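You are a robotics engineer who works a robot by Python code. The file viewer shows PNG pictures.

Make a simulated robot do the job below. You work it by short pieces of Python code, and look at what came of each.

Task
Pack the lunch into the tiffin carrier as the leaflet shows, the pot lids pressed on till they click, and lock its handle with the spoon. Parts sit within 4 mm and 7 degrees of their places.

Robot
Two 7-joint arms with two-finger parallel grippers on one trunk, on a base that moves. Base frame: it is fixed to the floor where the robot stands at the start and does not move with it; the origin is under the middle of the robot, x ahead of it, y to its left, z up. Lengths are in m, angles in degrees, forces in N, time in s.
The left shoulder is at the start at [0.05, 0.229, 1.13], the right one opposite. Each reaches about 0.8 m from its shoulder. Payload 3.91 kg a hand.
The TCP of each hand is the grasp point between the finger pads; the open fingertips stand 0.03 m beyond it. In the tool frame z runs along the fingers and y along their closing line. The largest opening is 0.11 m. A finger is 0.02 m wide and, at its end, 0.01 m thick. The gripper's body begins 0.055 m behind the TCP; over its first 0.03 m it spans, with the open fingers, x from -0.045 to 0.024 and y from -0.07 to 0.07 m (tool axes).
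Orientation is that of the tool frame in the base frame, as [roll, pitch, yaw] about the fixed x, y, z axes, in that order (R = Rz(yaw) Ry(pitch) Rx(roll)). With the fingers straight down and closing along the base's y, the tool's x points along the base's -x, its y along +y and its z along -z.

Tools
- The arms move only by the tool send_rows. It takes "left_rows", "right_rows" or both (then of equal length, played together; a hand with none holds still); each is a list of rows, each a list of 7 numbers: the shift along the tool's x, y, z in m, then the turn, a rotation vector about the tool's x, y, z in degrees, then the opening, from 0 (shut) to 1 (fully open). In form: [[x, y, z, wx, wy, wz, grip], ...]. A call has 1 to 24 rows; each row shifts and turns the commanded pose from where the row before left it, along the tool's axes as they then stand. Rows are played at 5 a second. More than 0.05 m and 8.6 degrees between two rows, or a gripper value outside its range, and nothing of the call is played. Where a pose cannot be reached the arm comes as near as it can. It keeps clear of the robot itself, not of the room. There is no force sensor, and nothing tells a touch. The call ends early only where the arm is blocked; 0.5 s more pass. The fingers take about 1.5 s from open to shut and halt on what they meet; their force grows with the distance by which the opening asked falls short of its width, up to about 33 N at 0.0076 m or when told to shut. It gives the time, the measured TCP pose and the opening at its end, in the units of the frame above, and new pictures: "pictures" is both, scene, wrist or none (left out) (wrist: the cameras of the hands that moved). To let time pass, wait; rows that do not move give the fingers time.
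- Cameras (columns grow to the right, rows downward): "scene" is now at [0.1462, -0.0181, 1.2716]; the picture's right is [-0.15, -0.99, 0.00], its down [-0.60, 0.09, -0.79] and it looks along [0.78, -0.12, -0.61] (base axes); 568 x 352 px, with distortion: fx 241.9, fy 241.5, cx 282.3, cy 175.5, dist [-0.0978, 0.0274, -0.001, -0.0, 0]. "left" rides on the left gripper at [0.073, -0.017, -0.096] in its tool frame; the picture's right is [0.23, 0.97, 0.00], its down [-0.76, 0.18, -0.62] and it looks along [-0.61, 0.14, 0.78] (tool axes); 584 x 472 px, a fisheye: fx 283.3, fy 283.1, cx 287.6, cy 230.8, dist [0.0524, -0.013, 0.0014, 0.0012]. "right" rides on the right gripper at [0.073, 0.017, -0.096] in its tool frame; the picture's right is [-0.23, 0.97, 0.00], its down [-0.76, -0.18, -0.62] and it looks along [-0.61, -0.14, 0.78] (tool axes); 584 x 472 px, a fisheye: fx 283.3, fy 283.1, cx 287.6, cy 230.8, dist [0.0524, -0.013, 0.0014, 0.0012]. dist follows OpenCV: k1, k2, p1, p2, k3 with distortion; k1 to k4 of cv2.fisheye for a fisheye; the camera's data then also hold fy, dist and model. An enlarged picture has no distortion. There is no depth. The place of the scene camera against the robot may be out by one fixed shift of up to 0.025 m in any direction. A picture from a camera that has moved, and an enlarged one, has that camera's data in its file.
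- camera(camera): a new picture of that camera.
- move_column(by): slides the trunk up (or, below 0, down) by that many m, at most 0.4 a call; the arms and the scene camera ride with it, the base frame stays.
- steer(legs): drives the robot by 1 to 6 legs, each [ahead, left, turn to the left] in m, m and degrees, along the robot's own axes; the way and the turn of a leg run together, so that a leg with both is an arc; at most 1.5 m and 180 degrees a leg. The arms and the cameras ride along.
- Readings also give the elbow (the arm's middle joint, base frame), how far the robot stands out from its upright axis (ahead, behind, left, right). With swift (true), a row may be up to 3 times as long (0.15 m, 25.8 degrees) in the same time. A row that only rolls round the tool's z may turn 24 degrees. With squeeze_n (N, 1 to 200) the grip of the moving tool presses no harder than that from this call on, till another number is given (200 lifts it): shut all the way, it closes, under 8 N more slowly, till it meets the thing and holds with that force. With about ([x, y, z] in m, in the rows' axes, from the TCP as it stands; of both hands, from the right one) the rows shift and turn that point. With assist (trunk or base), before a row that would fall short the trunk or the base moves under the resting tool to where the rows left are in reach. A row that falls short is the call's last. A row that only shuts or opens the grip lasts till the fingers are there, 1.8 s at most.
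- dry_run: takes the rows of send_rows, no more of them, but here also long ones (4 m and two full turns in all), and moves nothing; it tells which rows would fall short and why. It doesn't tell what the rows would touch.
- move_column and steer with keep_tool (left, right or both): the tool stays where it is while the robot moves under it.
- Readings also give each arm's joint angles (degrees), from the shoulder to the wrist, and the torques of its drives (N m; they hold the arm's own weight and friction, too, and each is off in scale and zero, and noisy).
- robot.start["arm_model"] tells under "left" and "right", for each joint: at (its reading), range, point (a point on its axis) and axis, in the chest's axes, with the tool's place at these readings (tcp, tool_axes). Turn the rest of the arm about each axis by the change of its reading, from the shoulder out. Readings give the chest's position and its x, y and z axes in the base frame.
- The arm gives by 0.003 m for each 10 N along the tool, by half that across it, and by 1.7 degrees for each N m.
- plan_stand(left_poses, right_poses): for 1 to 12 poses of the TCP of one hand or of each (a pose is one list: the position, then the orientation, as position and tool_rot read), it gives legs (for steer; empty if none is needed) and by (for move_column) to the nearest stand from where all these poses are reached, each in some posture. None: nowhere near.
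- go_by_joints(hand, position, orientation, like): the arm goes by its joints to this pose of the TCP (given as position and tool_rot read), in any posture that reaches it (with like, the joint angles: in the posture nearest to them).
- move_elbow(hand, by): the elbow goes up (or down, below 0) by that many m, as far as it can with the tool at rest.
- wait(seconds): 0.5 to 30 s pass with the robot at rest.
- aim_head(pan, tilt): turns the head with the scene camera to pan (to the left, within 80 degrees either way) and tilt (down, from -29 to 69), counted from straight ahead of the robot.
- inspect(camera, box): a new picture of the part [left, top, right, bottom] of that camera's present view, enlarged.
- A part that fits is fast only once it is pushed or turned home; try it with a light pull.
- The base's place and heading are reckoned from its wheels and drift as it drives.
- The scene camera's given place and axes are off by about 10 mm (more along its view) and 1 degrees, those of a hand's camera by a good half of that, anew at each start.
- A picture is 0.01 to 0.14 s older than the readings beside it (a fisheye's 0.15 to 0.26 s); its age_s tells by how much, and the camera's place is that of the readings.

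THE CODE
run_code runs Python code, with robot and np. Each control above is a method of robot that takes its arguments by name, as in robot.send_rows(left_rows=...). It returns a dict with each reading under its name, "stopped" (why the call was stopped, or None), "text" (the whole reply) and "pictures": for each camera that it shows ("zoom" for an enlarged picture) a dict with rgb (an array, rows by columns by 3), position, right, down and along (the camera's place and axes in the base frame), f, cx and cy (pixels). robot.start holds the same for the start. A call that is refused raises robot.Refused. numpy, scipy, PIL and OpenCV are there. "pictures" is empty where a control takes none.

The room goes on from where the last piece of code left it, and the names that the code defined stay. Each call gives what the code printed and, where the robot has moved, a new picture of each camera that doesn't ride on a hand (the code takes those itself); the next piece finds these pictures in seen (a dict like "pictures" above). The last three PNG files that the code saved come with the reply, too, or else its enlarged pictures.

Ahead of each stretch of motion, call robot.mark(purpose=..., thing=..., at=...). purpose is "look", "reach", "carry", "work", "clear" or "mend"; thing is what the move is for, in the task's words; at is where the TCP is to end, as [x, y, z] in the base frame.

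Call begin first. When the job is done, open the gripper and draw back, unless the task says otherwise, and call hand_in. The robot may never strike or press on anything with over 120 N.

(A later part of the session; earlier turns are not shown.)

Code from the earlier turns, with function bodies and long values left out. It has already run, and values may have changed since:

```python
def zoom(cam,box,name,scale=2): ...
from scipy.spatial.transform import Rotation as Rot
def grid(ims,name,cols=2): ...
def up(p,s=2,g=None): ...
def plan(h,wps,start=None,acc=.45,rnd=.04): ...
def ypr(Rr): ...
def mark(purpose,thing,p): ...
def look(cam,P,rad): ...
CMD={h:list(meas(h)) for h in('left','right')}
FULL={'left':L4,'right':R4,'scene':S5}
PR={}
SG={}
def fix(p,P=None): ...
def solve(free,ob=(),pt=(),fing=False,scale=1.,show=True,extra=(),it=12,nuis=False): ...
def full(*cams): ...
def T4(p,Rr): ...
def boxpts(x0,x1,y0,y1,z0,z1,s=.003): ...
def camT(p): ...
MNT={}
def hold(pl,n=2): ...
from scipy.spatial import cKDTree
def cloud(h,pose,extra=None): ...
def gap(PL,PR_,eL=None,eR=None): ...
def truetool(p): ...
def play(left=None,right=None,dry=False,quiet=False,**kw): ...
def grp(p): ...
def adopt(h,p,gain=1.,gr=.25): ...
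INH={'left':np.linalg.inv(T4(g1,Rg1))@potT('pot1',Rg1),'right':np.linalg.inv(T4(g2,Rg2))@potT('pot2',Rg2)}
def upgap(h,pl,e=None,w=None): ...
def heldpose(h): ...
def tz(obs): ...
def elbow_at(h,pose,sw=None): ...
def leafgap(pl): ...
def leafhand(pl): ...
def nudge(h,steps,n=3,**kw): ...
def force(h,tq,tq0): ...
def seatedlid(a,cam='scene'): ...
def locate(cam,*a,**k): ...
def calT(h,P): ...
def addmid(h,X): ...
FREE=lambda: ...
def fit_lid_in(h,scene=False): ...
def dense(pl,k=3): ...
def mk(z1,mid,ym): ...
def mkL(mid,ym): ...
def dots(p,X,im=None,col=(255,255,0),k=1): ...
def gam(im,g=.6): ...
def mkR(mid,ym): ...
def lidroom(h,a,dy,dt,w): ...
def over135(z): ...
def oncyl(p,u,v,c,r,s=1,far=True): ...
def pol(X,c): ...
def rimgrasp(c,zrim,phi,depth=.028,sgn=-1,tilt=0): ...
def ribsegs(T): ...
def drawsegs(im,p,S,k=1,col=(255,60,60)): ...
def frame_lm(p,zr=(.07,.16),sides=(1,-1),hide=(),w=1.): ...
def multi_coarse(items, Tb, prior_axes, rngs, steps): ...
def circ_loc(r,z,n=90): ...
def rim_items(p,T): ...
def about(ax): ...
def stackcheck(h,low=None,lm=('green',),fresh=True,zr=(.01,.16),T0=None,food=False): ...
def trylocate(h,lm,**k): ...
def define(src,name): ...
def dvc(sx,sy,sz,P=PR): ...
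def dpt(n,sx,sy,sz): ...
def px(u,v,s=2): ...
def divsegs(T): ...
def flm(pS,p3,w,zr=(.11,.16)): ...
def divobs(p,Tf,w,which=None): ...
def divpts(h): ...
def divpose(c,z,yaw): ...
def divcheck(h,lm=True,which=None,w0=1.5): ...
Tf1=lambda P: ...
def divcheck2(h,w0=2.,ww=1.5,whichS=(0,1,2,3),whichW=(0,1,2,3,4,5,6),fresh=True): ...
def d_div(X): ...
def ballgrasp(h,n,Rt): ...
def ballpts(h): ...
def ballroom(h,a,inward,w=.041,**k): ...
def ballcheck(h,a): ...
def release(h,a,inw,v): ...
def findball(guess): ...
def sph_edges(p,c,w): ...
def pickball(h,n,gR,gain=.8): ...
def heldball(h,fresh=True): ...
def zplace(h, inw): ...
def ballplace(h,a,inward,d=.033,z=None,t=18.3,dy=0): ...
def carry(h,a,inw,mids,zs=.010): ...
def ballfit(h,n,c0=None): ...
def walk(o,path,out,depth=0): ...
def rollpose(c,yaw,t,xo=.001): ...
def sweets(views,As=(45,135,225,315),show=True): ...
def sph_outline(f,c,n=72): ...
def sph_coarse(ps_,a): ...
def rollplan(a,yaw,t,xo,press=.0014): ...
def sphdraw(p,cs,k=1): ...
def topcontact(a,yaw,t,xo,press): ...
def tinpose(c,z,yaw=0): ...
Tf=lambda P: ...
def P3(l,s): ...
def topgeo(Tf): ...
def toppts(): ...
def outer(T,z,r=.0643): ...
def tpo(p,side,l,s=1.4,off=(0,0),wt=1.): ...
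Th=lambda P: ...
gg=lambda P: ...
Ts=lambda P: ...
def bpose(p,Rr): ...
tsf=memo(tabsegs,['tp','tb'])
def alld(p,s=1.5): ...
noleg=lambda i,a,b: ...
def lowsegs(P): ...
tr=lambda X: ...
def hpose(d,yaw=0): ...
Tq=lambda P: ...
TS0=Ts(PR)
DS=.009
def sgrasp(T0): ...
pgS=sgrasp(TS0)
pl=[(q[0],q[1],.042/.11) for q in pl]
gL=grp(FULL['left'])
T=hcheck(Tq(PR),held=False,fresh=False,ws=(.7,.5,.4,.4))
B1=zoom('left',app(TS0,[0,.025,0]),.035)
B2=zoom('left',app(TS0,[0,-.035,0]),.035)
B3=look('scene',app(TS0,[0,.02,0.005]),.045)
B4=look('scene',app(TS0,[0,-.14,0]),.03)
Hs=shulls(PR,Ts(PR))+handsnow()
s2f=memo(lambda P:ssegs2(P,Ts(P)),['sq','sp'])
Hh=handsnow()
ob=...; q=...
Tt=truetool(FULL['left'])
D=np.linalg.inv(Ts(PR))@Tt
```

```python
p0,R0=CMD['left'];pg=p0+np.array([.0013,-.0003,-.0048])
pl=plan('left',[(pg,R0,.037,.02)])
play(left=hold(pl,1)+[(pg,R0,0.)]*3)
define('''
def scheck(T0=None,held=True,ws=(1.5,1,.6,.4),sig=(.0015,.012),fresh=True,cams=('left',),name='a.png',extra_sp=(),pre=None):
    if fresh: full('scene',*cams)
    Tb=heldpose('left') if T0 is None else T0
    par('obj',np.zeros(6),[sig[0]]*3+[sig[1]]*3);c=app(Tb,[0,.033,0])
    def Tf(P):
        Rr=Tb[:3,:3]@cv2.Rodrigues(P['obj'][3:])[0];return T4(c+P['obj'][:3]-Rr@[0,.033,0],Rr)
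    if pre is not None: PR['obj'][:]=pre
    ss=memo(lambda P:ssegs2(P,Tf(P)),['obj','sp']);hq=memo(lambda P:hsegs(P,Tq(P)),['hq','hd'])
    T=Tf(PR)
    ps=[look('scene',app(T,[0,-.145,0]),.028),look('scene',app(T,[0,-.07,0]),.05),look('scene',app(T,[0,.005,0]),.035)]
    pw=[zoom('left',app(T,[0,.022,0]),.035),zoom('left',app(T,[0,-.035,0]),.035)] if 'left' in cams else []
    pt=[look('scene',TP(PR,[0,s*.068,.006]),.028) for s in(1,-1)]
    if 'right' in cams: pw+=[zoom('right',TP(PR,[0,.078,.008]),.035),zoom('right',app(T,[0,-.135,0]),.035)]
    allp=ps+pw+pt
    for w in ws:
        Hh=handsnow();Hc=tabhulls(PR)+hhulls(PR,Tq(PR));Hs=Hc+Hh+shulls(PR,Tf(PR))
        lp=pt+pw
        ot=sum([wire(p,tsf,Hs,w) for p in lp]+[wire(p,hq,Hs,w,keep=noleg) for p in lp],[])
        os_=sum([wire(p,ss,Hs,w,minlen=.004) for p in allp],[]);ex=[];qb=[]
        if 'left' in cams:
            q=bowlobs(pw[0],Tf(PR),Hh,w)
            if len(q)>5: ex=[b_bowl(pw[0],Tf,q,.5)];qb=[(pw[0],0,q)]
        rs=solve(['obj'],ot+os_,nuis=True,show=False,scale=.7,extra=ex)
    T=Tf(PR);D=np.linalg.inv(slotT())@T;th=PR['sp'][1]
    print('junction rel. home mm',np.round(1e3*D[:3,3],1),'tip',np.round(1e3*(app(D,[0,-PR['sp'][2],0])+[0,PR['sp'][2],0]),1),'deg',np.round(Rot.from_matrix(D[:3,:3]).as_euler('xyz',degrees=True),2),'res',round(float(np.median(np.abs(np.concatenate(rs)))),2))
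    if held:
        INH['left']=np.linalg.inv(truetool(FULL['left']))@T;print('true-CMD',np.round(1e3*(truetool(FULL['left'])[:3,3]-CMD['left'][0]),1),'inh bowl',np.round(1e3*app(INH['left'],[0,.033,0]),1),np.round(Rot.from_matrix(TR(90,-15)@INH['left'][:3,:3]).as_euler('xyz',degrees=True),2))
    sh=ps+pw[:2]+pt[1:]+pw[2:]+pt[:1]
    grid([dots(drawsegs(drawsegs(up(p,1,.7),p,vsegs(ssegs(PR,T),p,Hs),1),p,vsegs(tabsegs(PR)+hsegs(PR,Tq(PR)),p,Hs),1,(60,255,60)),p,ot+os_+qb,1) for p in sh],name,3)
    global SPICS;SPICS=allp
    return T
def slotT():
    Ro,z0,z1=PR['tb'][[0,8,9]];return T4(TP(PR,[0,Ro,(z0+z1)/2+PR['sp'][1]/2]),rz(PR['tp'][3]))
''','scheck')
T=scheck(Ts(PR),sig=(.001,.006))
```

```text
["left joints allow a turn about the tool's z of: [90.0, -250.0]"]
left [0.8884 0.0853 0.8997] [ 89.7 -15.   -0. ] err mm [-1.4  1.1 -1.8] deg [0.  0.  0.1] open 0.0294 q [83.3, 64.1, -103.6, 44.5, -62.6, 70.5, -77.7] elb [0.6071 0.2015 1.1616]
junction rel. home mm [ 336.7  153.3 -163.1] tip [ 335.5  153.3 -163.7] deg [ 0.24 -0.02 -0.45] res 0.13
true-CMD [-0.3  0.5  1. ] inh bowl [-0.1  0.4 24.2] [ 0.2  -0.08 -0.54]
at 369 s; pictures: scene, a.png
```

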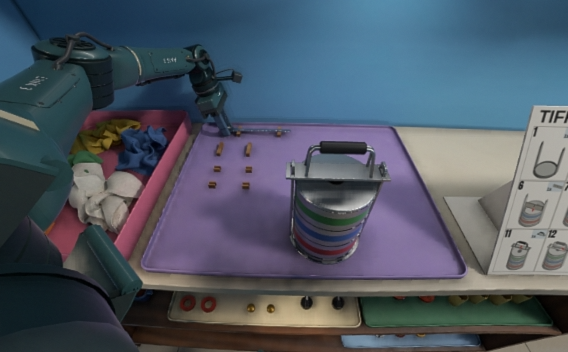

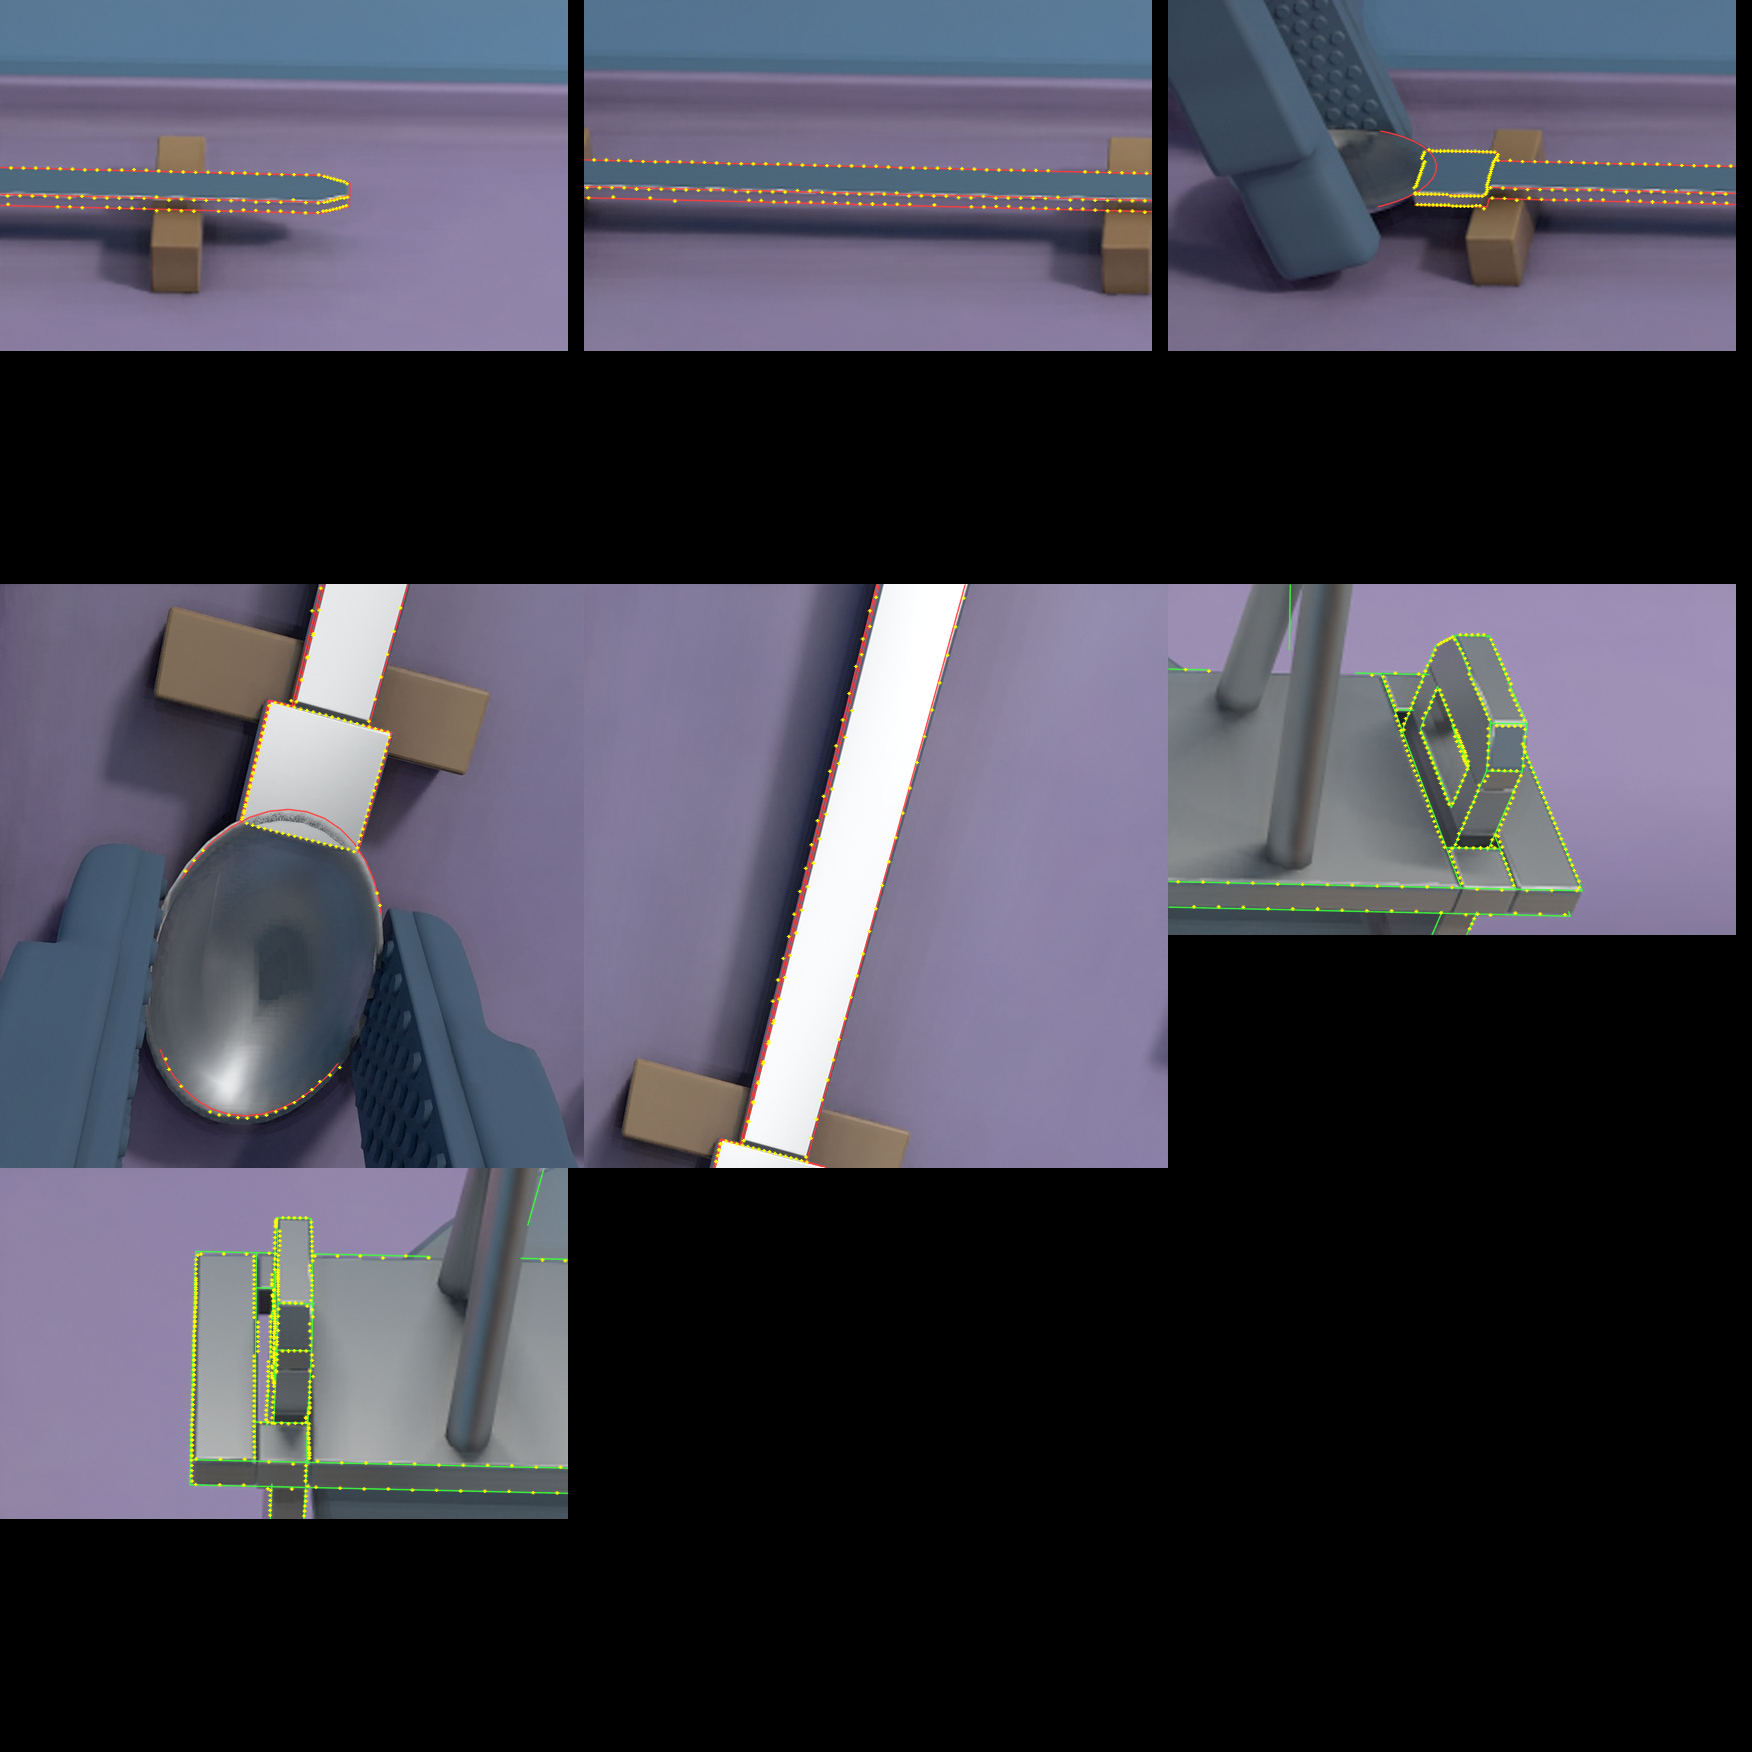

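```python
SREF=FULL['left'];SREFz=SPICS[3:5]
gL=grp(FULL['left']);PR[gL][:]=SG[gL][0];INH['left']=np.linalg.inv(truetool(FULL['left']))@T;INH['left'][:3,3]+=np.array([-.0001,.0003,.0215])-app(INH['left'],[0,.033,0])
def spose(y,dx=0,dz=0,pitch=0):
    Tm=slotT()@T4([dx,y,dz],np.eye(3))@np.linalg.inv(INH['left']);return Tm[:3,3],Tm[:3,:3]
mark('carry','spoon',spose(.17)[0])
nudge('left',[([-.003,0,.025],.06)],n=3)
full('scene','left')
Tb=heldpose('left');C1=look('scene',app(Tb,[0,-.06,0]),.09)
d=np.abs(FULL['left']['rgb'].astype(int)-SREF['rgb']).sum(2)
grid([drawsegs(up(C1,1.5,.7),C1,ssegs(PR,Tb),1.5),drawsegs(up(FULL['left'],1.4,.7),FULL['left'],ssegs(PR,Tb),1.4)],'a.png',2)
```

```text
["left joints allow a turn about the tool's z of: [90.0, -250.0]"]
left [0.8862 0.0834 0.9254] [ 89.8 -14.9  -0. ] err mm [-0.6 -0.8 -1.1] deg [ 0.1 -0.   0.2] open 0.0286 q [87.1, 66.3, -103.4, 48.4, -65.3, 72.9, -74.9] elb [0.6011 0.2098 1.1715]
at 370 s; pictures: scene, a.png
```

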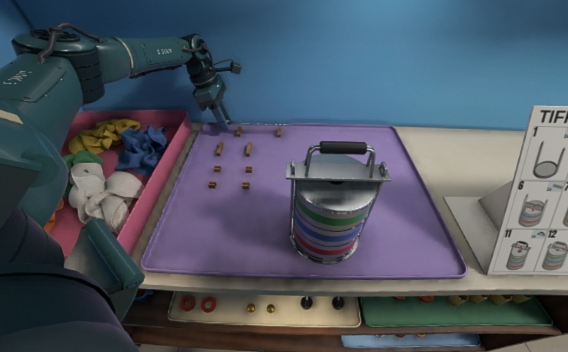

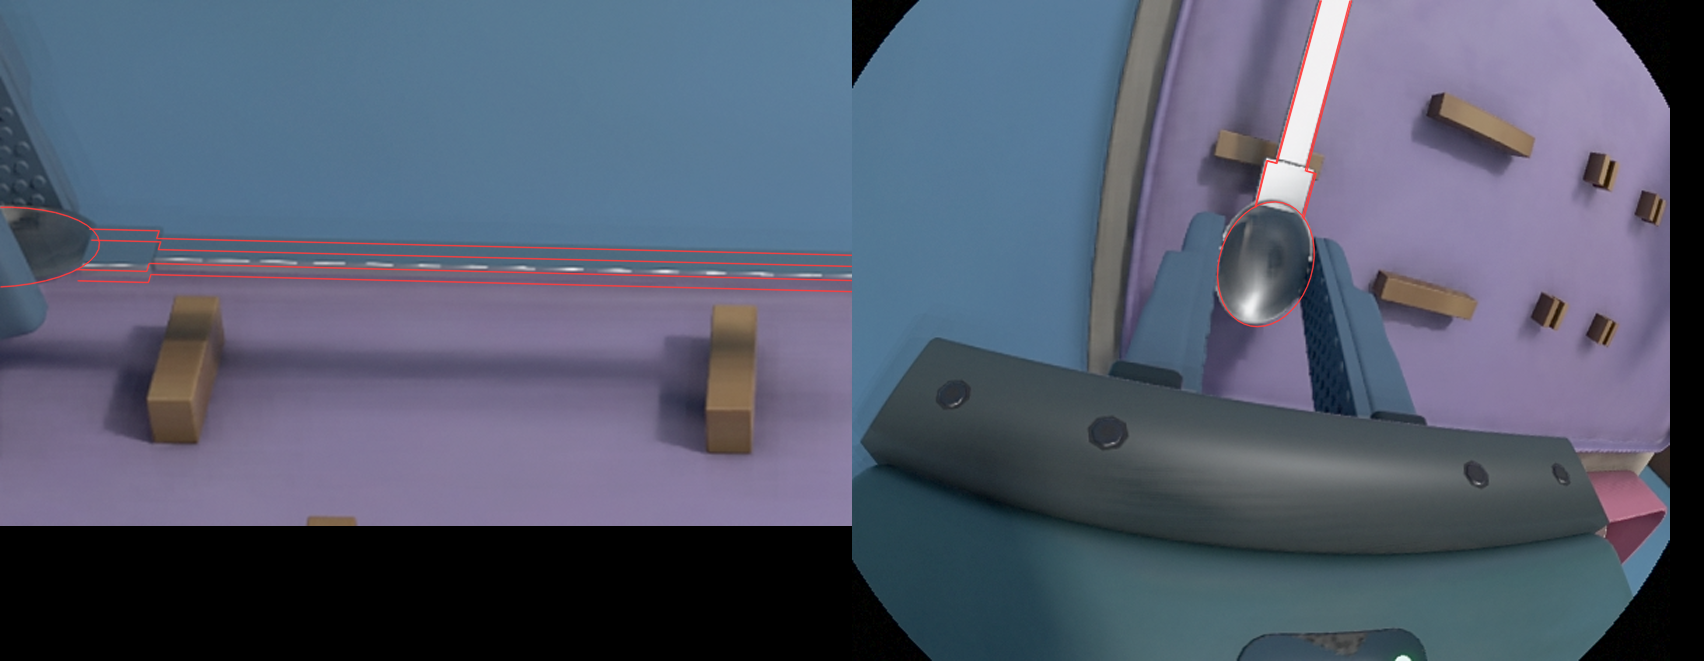

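```python
SX=np.vstack([boxpts(-.005,.005,-.1576,0,-.0027,0),boxpts(-.015,.015,0,.055,-.006,0)]);SXh=app(INH['left'],SX)
p0,R0=CMD['left'];e=spose(.1576+.022)
plL=plan('left',[(p0+[-.03,.01,.05],e[1],None,.15,.04),(np.array([.70,.128,1.06]),e[1],None,.2,.06),(e[0]+[0.012,.014,.002],e[1],None,.15,.012),(e[0],e[1],None,.05)])
cam=fix(FULL['scene'])['position']
slotpts=lambda s:TP(PR,[[x,s*.066,z] for x in(-.01,0,.01) for z in(.005,.011,.018)])
HC=tabhulls(PR)+hhulls(PR,Tq(PR))
for al,be,y in((42,15,-.006),(42,0,-.006),(35,10,-.012),(50,10,-.008),(30,0,-.015),(42,8,-.012)):
    pg,Rg=hgpose(Tq(PR),al,be,y);Tt=T4(pg,Rg);Hh=handhulls('right',Tt,.0175);rc=(Tt@MNT['right'])
    print(al,be,y,'scene hid far',hidden(cam,slotpts(-1),Hh).sum(),'cam',np.round(rc[:3,3],3),'near hid',hidden(rc[:3,3],TP(PR,[[x,.068,.0182] for x in(-.007,0,.007)]+[[x,.085,.01] for x in(-.005,.005)]),Hh+HC).astype(int),'far hid',hidden(rc[:3,3],TP(PR,[[x,y_,.0096] for y_ in(-.06,-.04) for x in(-.005,0,.005)]),Hh+HC).astype(int),'gap',gap([spose(0)+(.029/.11,)],[(pg,Rg,.16)]),'d',round(elbow_at('right',(pg,Rg))[2],3))
```

```text
42 15 -0.006 scene hid far 0 cam [ 0.532 -0.2    1.212] near hid [0 0 0 0 0] far hid [1 1 1 1 1 1] gap [61] d 0.474
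42 0 -0.006 scene hid far 0 cam [ 0.566 -0.201  1.212] near hid [0 0 0 0 0] far hid [1 1 1 1 1 1] gap [54] d 0.514
35 10 -0.012 scene hid far 0 cam [ 0.543 -0.19   1.214] near hid [0 0 0 0 0] far hid [1 1 1 1 1 1] gap [48] d 0.486
50 10 -0.008 scene hid far 0 cam [ 0.544 -0.22   1.209] near hid [1 1 1 0 0] far hid [1 1 1 1 1 1] gap [77] d 0.492
30 0 -0.015 scene hid far 0 cam [ 0.567 -0.182  1.213] near hid [0 0 0 0 0] far hid [1 1 1 1 1 1] gap [36] d 0.516
42 8 -0.012 scene hid far 0 cam [ 0.548 -0.206  1.213] near hid [0 0 0 0 0] far hid [1 1 1 1 1 1] gap [63] d 0.493
at 370 s; pictures: none, as the robot has not moved
```

```python
AL,BE,YG=42,15,-.007
pgR,RgR=hgpose(Tq(PR),AL,BE,YG);q0,Q0=CMD['right'];preR=pgR-.06*RgR[:,2]
Rm=Rot.from_matrix(Q0).__mul__(Rot.from_rotvec(.9*Rot.from_matrix(Q0.T@RgR).as_rotvec())).as_matrix()
plR=plan('right',[(preR+[-.02,-.025,.012],Rm,.04,.16,.03),(pgR-.035*RgR[:,2],RgR,.04,.1,.015),(pgR,RgR,.04,.05)])
HPk=cKDTree(app(Tq(PR),hpts()))
print(len(plL),len(plR));print('R-handle',[int(1e3*HPk.query(cloud('right',q))[0].min()) for q in plR]);print('R-tabs',upgap('right',plR));print('leaf',leafgap(plR),leafhand(plR))
print('L spoon-handle',[int(1e3*HPk.query(app(T4(q[0],q[1]),SXh))[0].min()) for q in plL]);print('L-car',cargap('left',plL,SXh));print(gap(plL,plR,SXh))
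print([np.round(q[0],3).tolist() for q in plL])
ins=[spose(y)+(0.,) for y in np.linspace(.17,0,8)]
play(left=plL,right=plR,dry=True);play(left=plL[::2]+ins,dry=True)
```

```text
14 18
R-handle [243, 220, 195, 172, 150, 130, 114, 96, 77, 61, 47, 34, 20, 14, 12, 11, 11, 11]
R-tabs [250, 226, 200, 176, 152, 130, 111, 96, 84, 74, 68, 63, 55, 52, 53, 52, 51, 51]
leaf [351, 346, 339, 332, 323, 314, 304, 293, 281, 269, 257, 249, 241, 233, 231, 230, 230, 230] [206, 199, 192, 188, 187, 188, 187, 184, 184, 188, 188, 188, 189, 185, 185, 185, 185, 185]
L spoon-handle [324, 303, 276, 238, 201, 165, 131, 103, 76, 49, 29, 25, 20, 13]
L-car [255, 242, 222, 191, 162, 134, 107, 86, 66, 49, 38, 33, 27, 20]
[604, 575, 530, 479, 428, 379, 332, 290, 252, 217, 188, 168, 145, 121, 111, 103, 94, 86]
[[0.879, 0.087, 0.939], [0.864, 0.092, 0.963], [0.842, 0.097, 0.984], [0.807, 0.105, 1.003], [0.773, 0.112, 1.021], [0.738, 0.12, 1.039], [0.703, 0.125, 1.052], [0.674, 0.127, 1.059], [0.645, 0.127, 1.062], [0.615, 0.127, 1.063], [0.585, 0.127, 1.064], [0.566, 0.125, 1.065], [0.558, 0.119, 1.064], [0.553, 0.113, 1.063]]
every row is in reach
every row is in reach
at 370 s; pictures: scene
```

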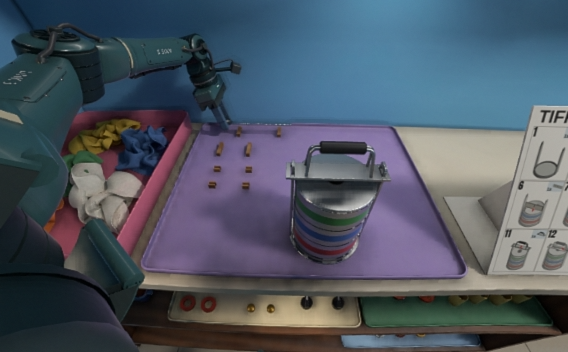

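```python
mark('carry','spoon',spose(.1576+.022)[0])
play(left=hold(plL,7),right=hold(plR,3))
full('scene','left','right')
Tb=heldpose('left');C1=look('scene',app(Tb,[0,-.10,0]),.085);C2=zoom('right',TP(PR,[0,.075,.008]),.05)
Hs=tabhulls(PR)+hhulls(PR,Tq(PR))+handsnow()
def both(p,T,s): return drawsegs(drawsegs(up(p,s,.7),p,vsegs(ssegs(PR,T),p,Hs),s),p,vsegs(tabsegs(PR)+hsegs(PR,Tq(PR)),p,Hs),s,(60,255,60))
grid([both(C1,Tb,1.5),both(FULL['left'],Tb,1.4),both(C2,Tb,1.4),up(FULL['right'],1.4,.7)],'a.png',2)
```

```text
["left joints allow a turn about the tool's z of: [140.0, -210.0]", "right joints allow a turn about the tool's z of: [300.0, -110.0]"]
left [0.5531 0.1138 1.0592] [ 90.17 -15.2   -0.47] err mm [ 0.5  1.1 -3.7] deg [-0.01  0.39  0.05] open 0.0286 q [108.4, 122.1, -86.1, 138.3, -72.8, 97.6, -32.1] elb [0.38   0.3846 1.1365]
right [ 0.5446 -0.1882  1.0923] [-90.65 -42.95 -11.15] err mm [-2.2  3.1  0.9] deg [-0.05  0.03 -0.03] open 0.041 q [90.6, 8.2, -82.4, 86.0, -63.9, 61.5, -60.7] elb [ 0.2652 -0.4894  1.1863]
at 374 s; pictures: scene, a.png
```

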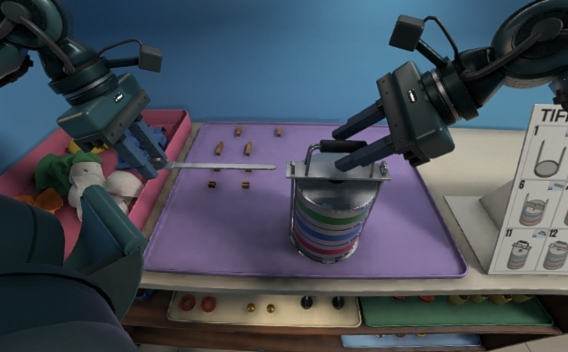

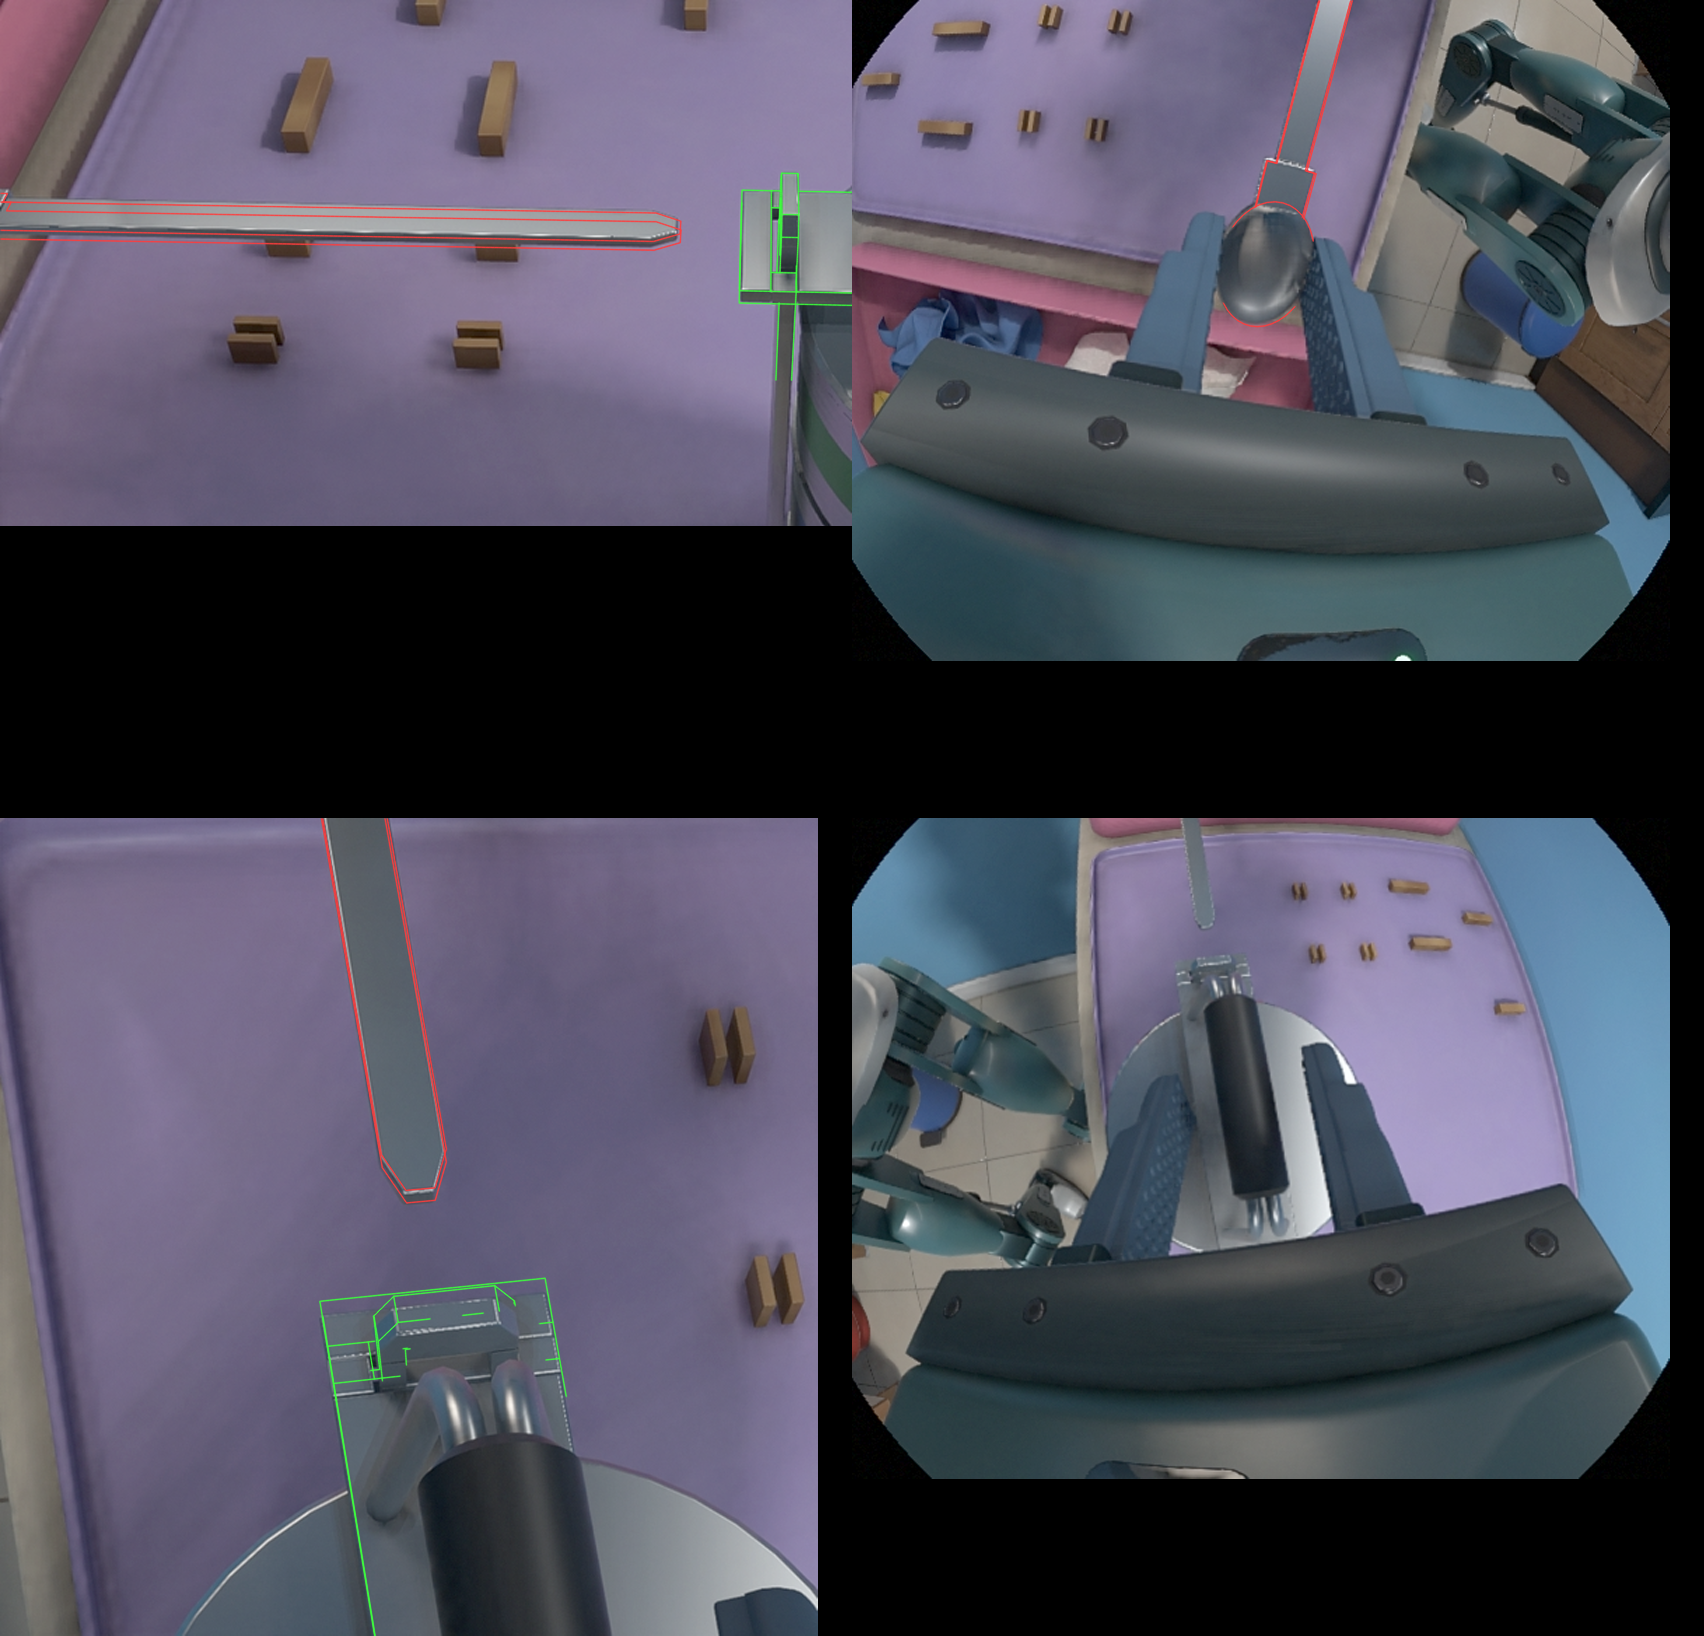

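```python
gR=grp(FULL['right']);SG[gR]=(SG[gR][0],np.array([.002]*3+[.002]*3));PR[gR][:3]+=camT(FULL['right'])[:3,:3].T@np.array([0,.0024,0])
gL=grp(FULL['left']);SG[gL]=(SG[gL][0],np.array([.0015]*3+[.0018]*3))
hq=memo(lambda P:hsegs(P,Tq(P)),['hq','hd'])
define('''
def gripobs(p,T,w):
    o=np.linalg.inv(T)@np.r_[fix(p)['position'],1];v=o[[0,2]]-[0,PR['hd'][6]];an=np.arctan2(v[1],v[0]);da=np.arccos(PR['hd'][7]/np.linalg.norm(v));oh=[];Hh=handsnow()
    for sg in(1,-1):
        x,z=PR['hd'][7]*np.cos(an+sg*da),PR['hd'][6]+PR['hd'][7]*np.sin(an+sg*da);ab=(app(T,[x,-.027,z]),app(T,[x,.027,z]))
        oh+=[(p,(lambda P:hgrip(P,Tq(P))),q[2],.6) for q in wire(p,lambda P:[ab],Hh,w)]
    return oh
''','gripobs')
D1=zoom('right',TP(PR,[0,.068,.008]),.025);D2=zoom('right',TP(PR,[0,0,.03]),.05)
for w in(1,.7,.5):
    Hs=tabhulls(PR)+hhulls(PR,Tq(PR))+handsnow()
    ob=wire(D1,tsf,Hs,w)+wire(D1,hq,Hs,w,keep=noleg)+wire(D2,hq,Hs,w,keep=noleg)+gripobs(D2,Tq(PR),w);solve([],ob,nuis=True,show=False)
Tt=truetool(FULL['right']);D=np.linalg.inv(Tq(PR))@Tt
print('R pad point in handle frame',np.round(1e3*(D[:3,3]+.015*D[:3,2]-[0,0,PR['hd'][6]]),1),'closing dir',np.round(D[:3,1],3),'true-CMD',np.round(1e3*(Tt[:3,3]-CMD['right'][0]),1))
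grid([dots(drawsegs(up(p,1.4,.7),p,vsegs(tabsegs(PR)+hsegs(PR,Tq(PR)),p,Hs),1.4,(60,255,60)),p,ob,1.4) for p in(D1,D2)],'b.png',2)
T=scheck(fresh=False,cams=('left','right'),ws=(1.5,1,.6,.4))
```

```text
R pad point in handle frame [-0.6 -3.3 -0.6] closing dir [ 0.966 -0.002  0.258] true-CMD [-0.6  3.7 -0.6]
junction rel. home mm [  1.7 181.6  -2.9] tip [  0.3 181.7  -1.8] deg [-0.38  1.19 -0.54] res 0.18
true-CMD [ 1.6  2.4 -2.8] inh bowl [ 0.2 -0.2 21.8] [-0.12  0.85 -0.97]
at 374 s; pictures: b.png, a.png
```

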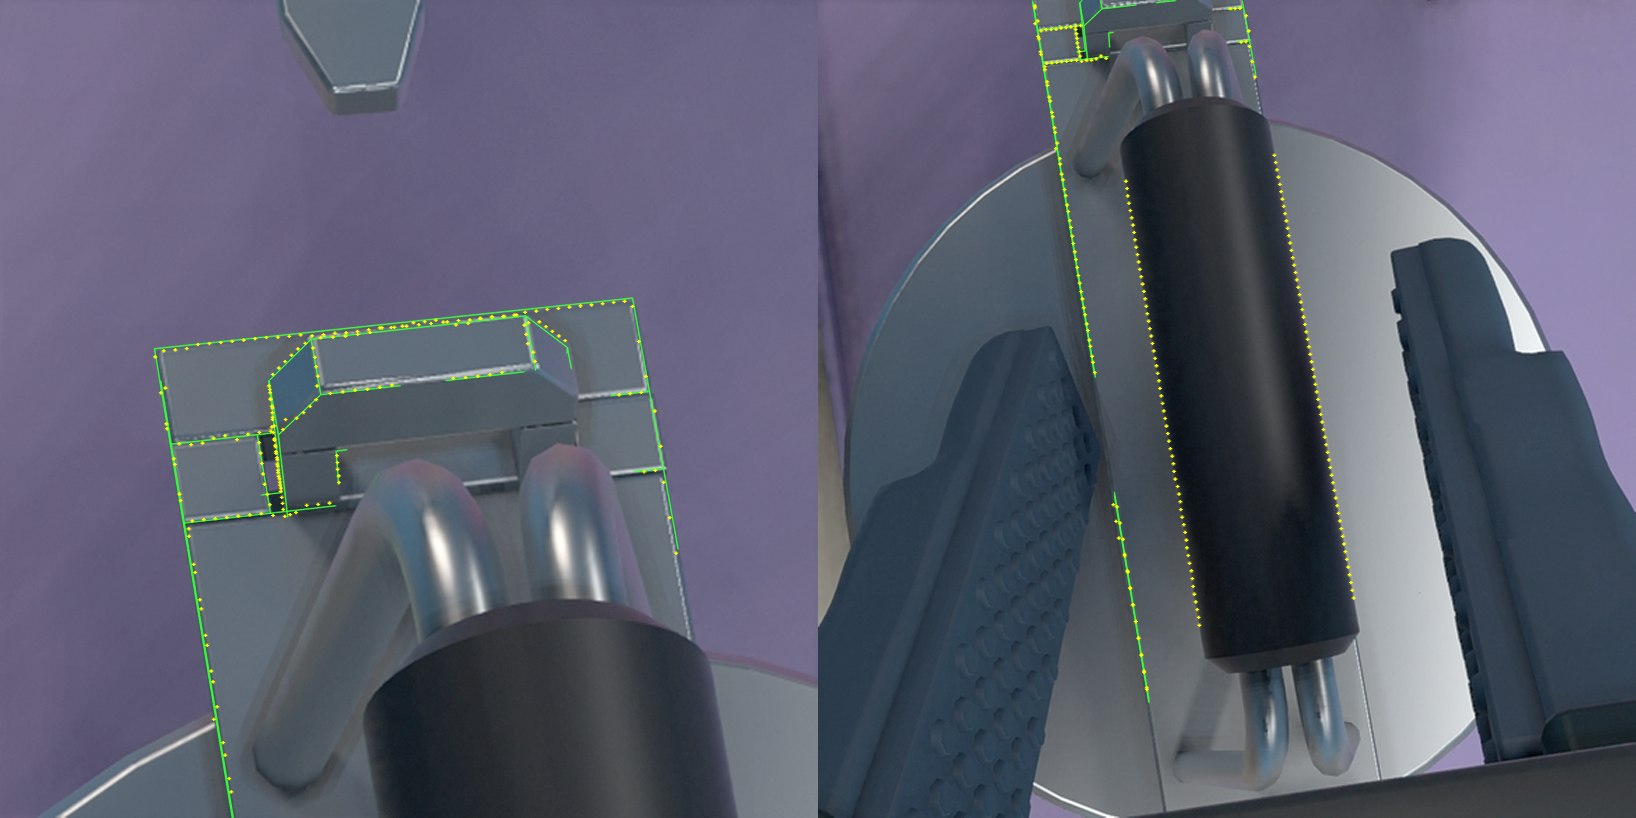

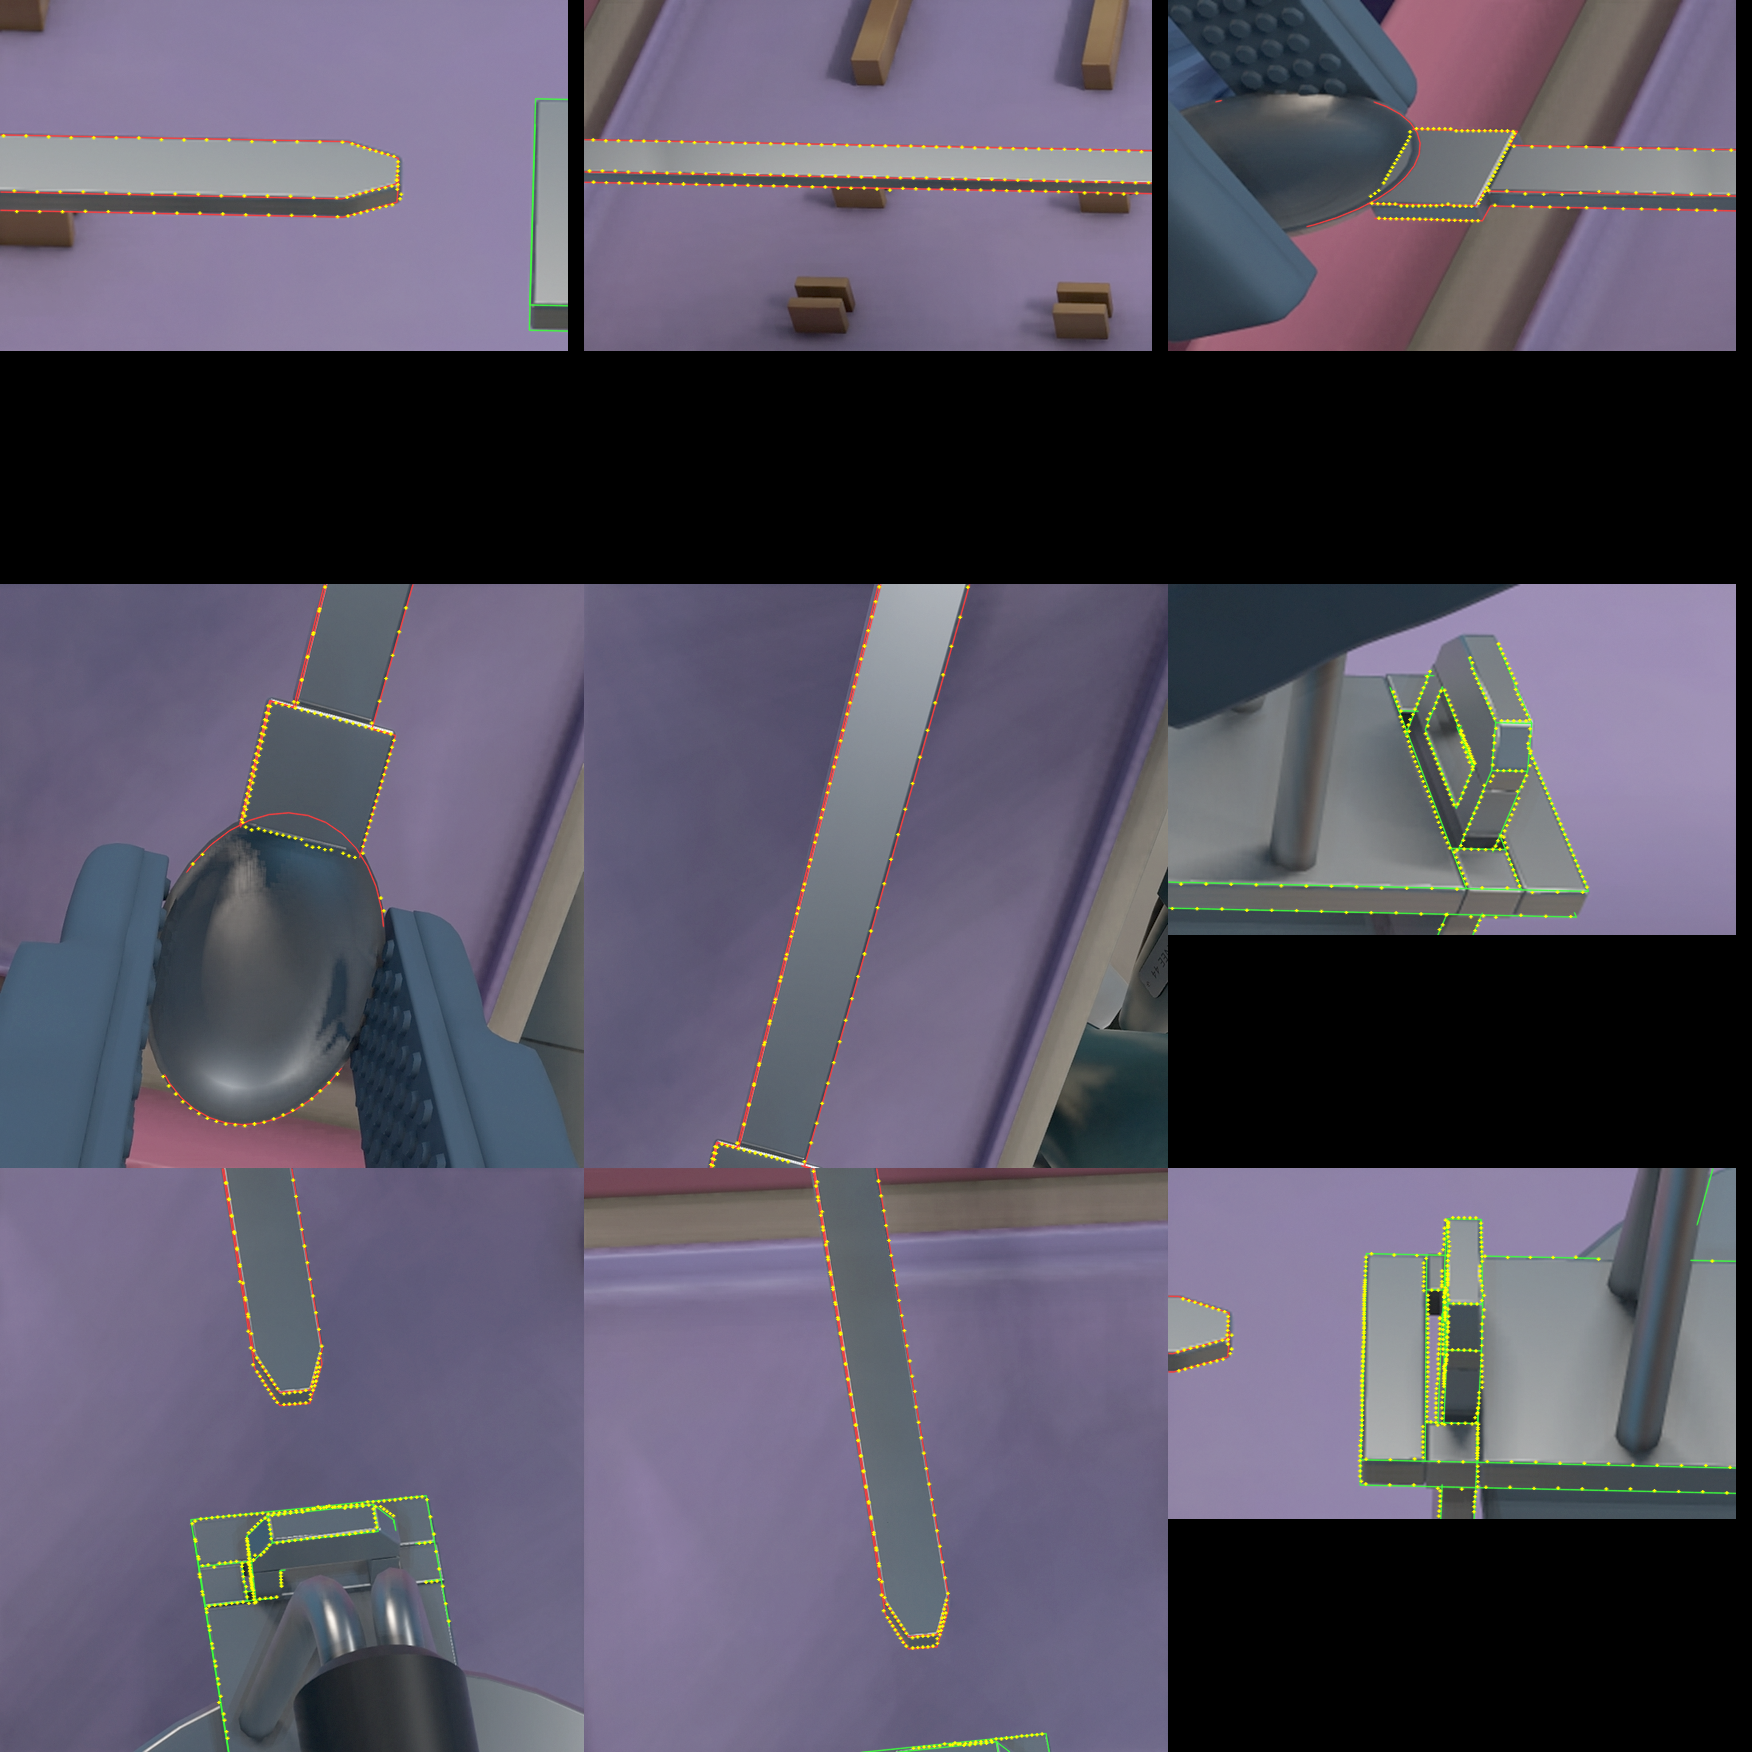

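```python
q0,Q0=CMD['right'];qg=q0+.0007*Q0[:,1]
mark('work','handle',qg)
play(right=[(qg,Q0,.026/.11)]+[(qg,Q0,0.)]*3,squeeze_n=12)
adopt('left',FULL['left'],1.,.9)
mark('work','spoon',spose(0)[0])
a=spose(.1576+.012);b=spose(.1576+.004)
play(left=hold(plan('left',[(a[0],a[1],None,.025,.002),(b[0],b[1],None,.02)]),3))
define('''
def sfull(ws=(1.5,1,.6,.4),dR=(0,.0032,0),**k):
    full('scene','left','right')
    gR=grp(FULL['right']);v=SG[gR][0].copy()
    t=toolT(FULL['right'])[:3,3];v[:3]=camT(FULL['right'])[:3,:3].T@(RTRUE-t)
    par(gR,v,[.0012]*3+[.002]*3)
    gL=grp(FULL['left']);SG[gL]=(SG[gL][0],np.array([.0015]*3+[.0018]*3))
    T=scheck(fresh=False,cams=('left','right'),ws=ws,**k);print('right tool moved',np.round(1e3*(truetool(FULL['right'])[:3,3]-RTRUE),1));return T
''','sfull')
RTRUE=Tt[:3,3]+.0007*Q0[:,1]
T=sfull()
```

```text
["right joints allow a turn about the tool's z of: [300.0, -110.0]"]
right [ 0.5453 -0.1878  1.0923] [-90.53 -42.85 -11.18] err mm [-2.1  3.6  0.7] deg [-0.15  0.01  0.07] open 0.0172 q [90.7, 8.1, -82.3, 85.6, -63.8, 61.7, -60.8] elb [ 0.2653 -0.4902  1.1869]
adopt left [ 1.6  2.4 -2.8] [-0.06  0.25 -0.07]
["left joints allow a turn about the tool's z of: [150.0, -200.0]"]
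left [0.547  0.0935 1.0633] [ 90.56 -15.     0.93] err mm [-4.6 -1.4  0.2] deg [-0.11 -0.12 -0.02] open 0.0286 q [107.9, 118.9, -85.0, 141.3, -72.9, 95.8, -26.1] elb [0.3976 0.3813 1.1404]
junction rel. home mm [ -3.9 160.4  -0.6] tip [ -3.5 160.4   0.8] deg [-0.52 -0.29  0.14] res 0.21
true-CMD [-3.9 -0.7 -1. ] inh bowl [ 0.5 -0.1 21.9] [-0.46  0.69 -0.79]
right tool moved [ 0.9 -0.6  1.4]
at 379 s; pictures: scene, a.png
```

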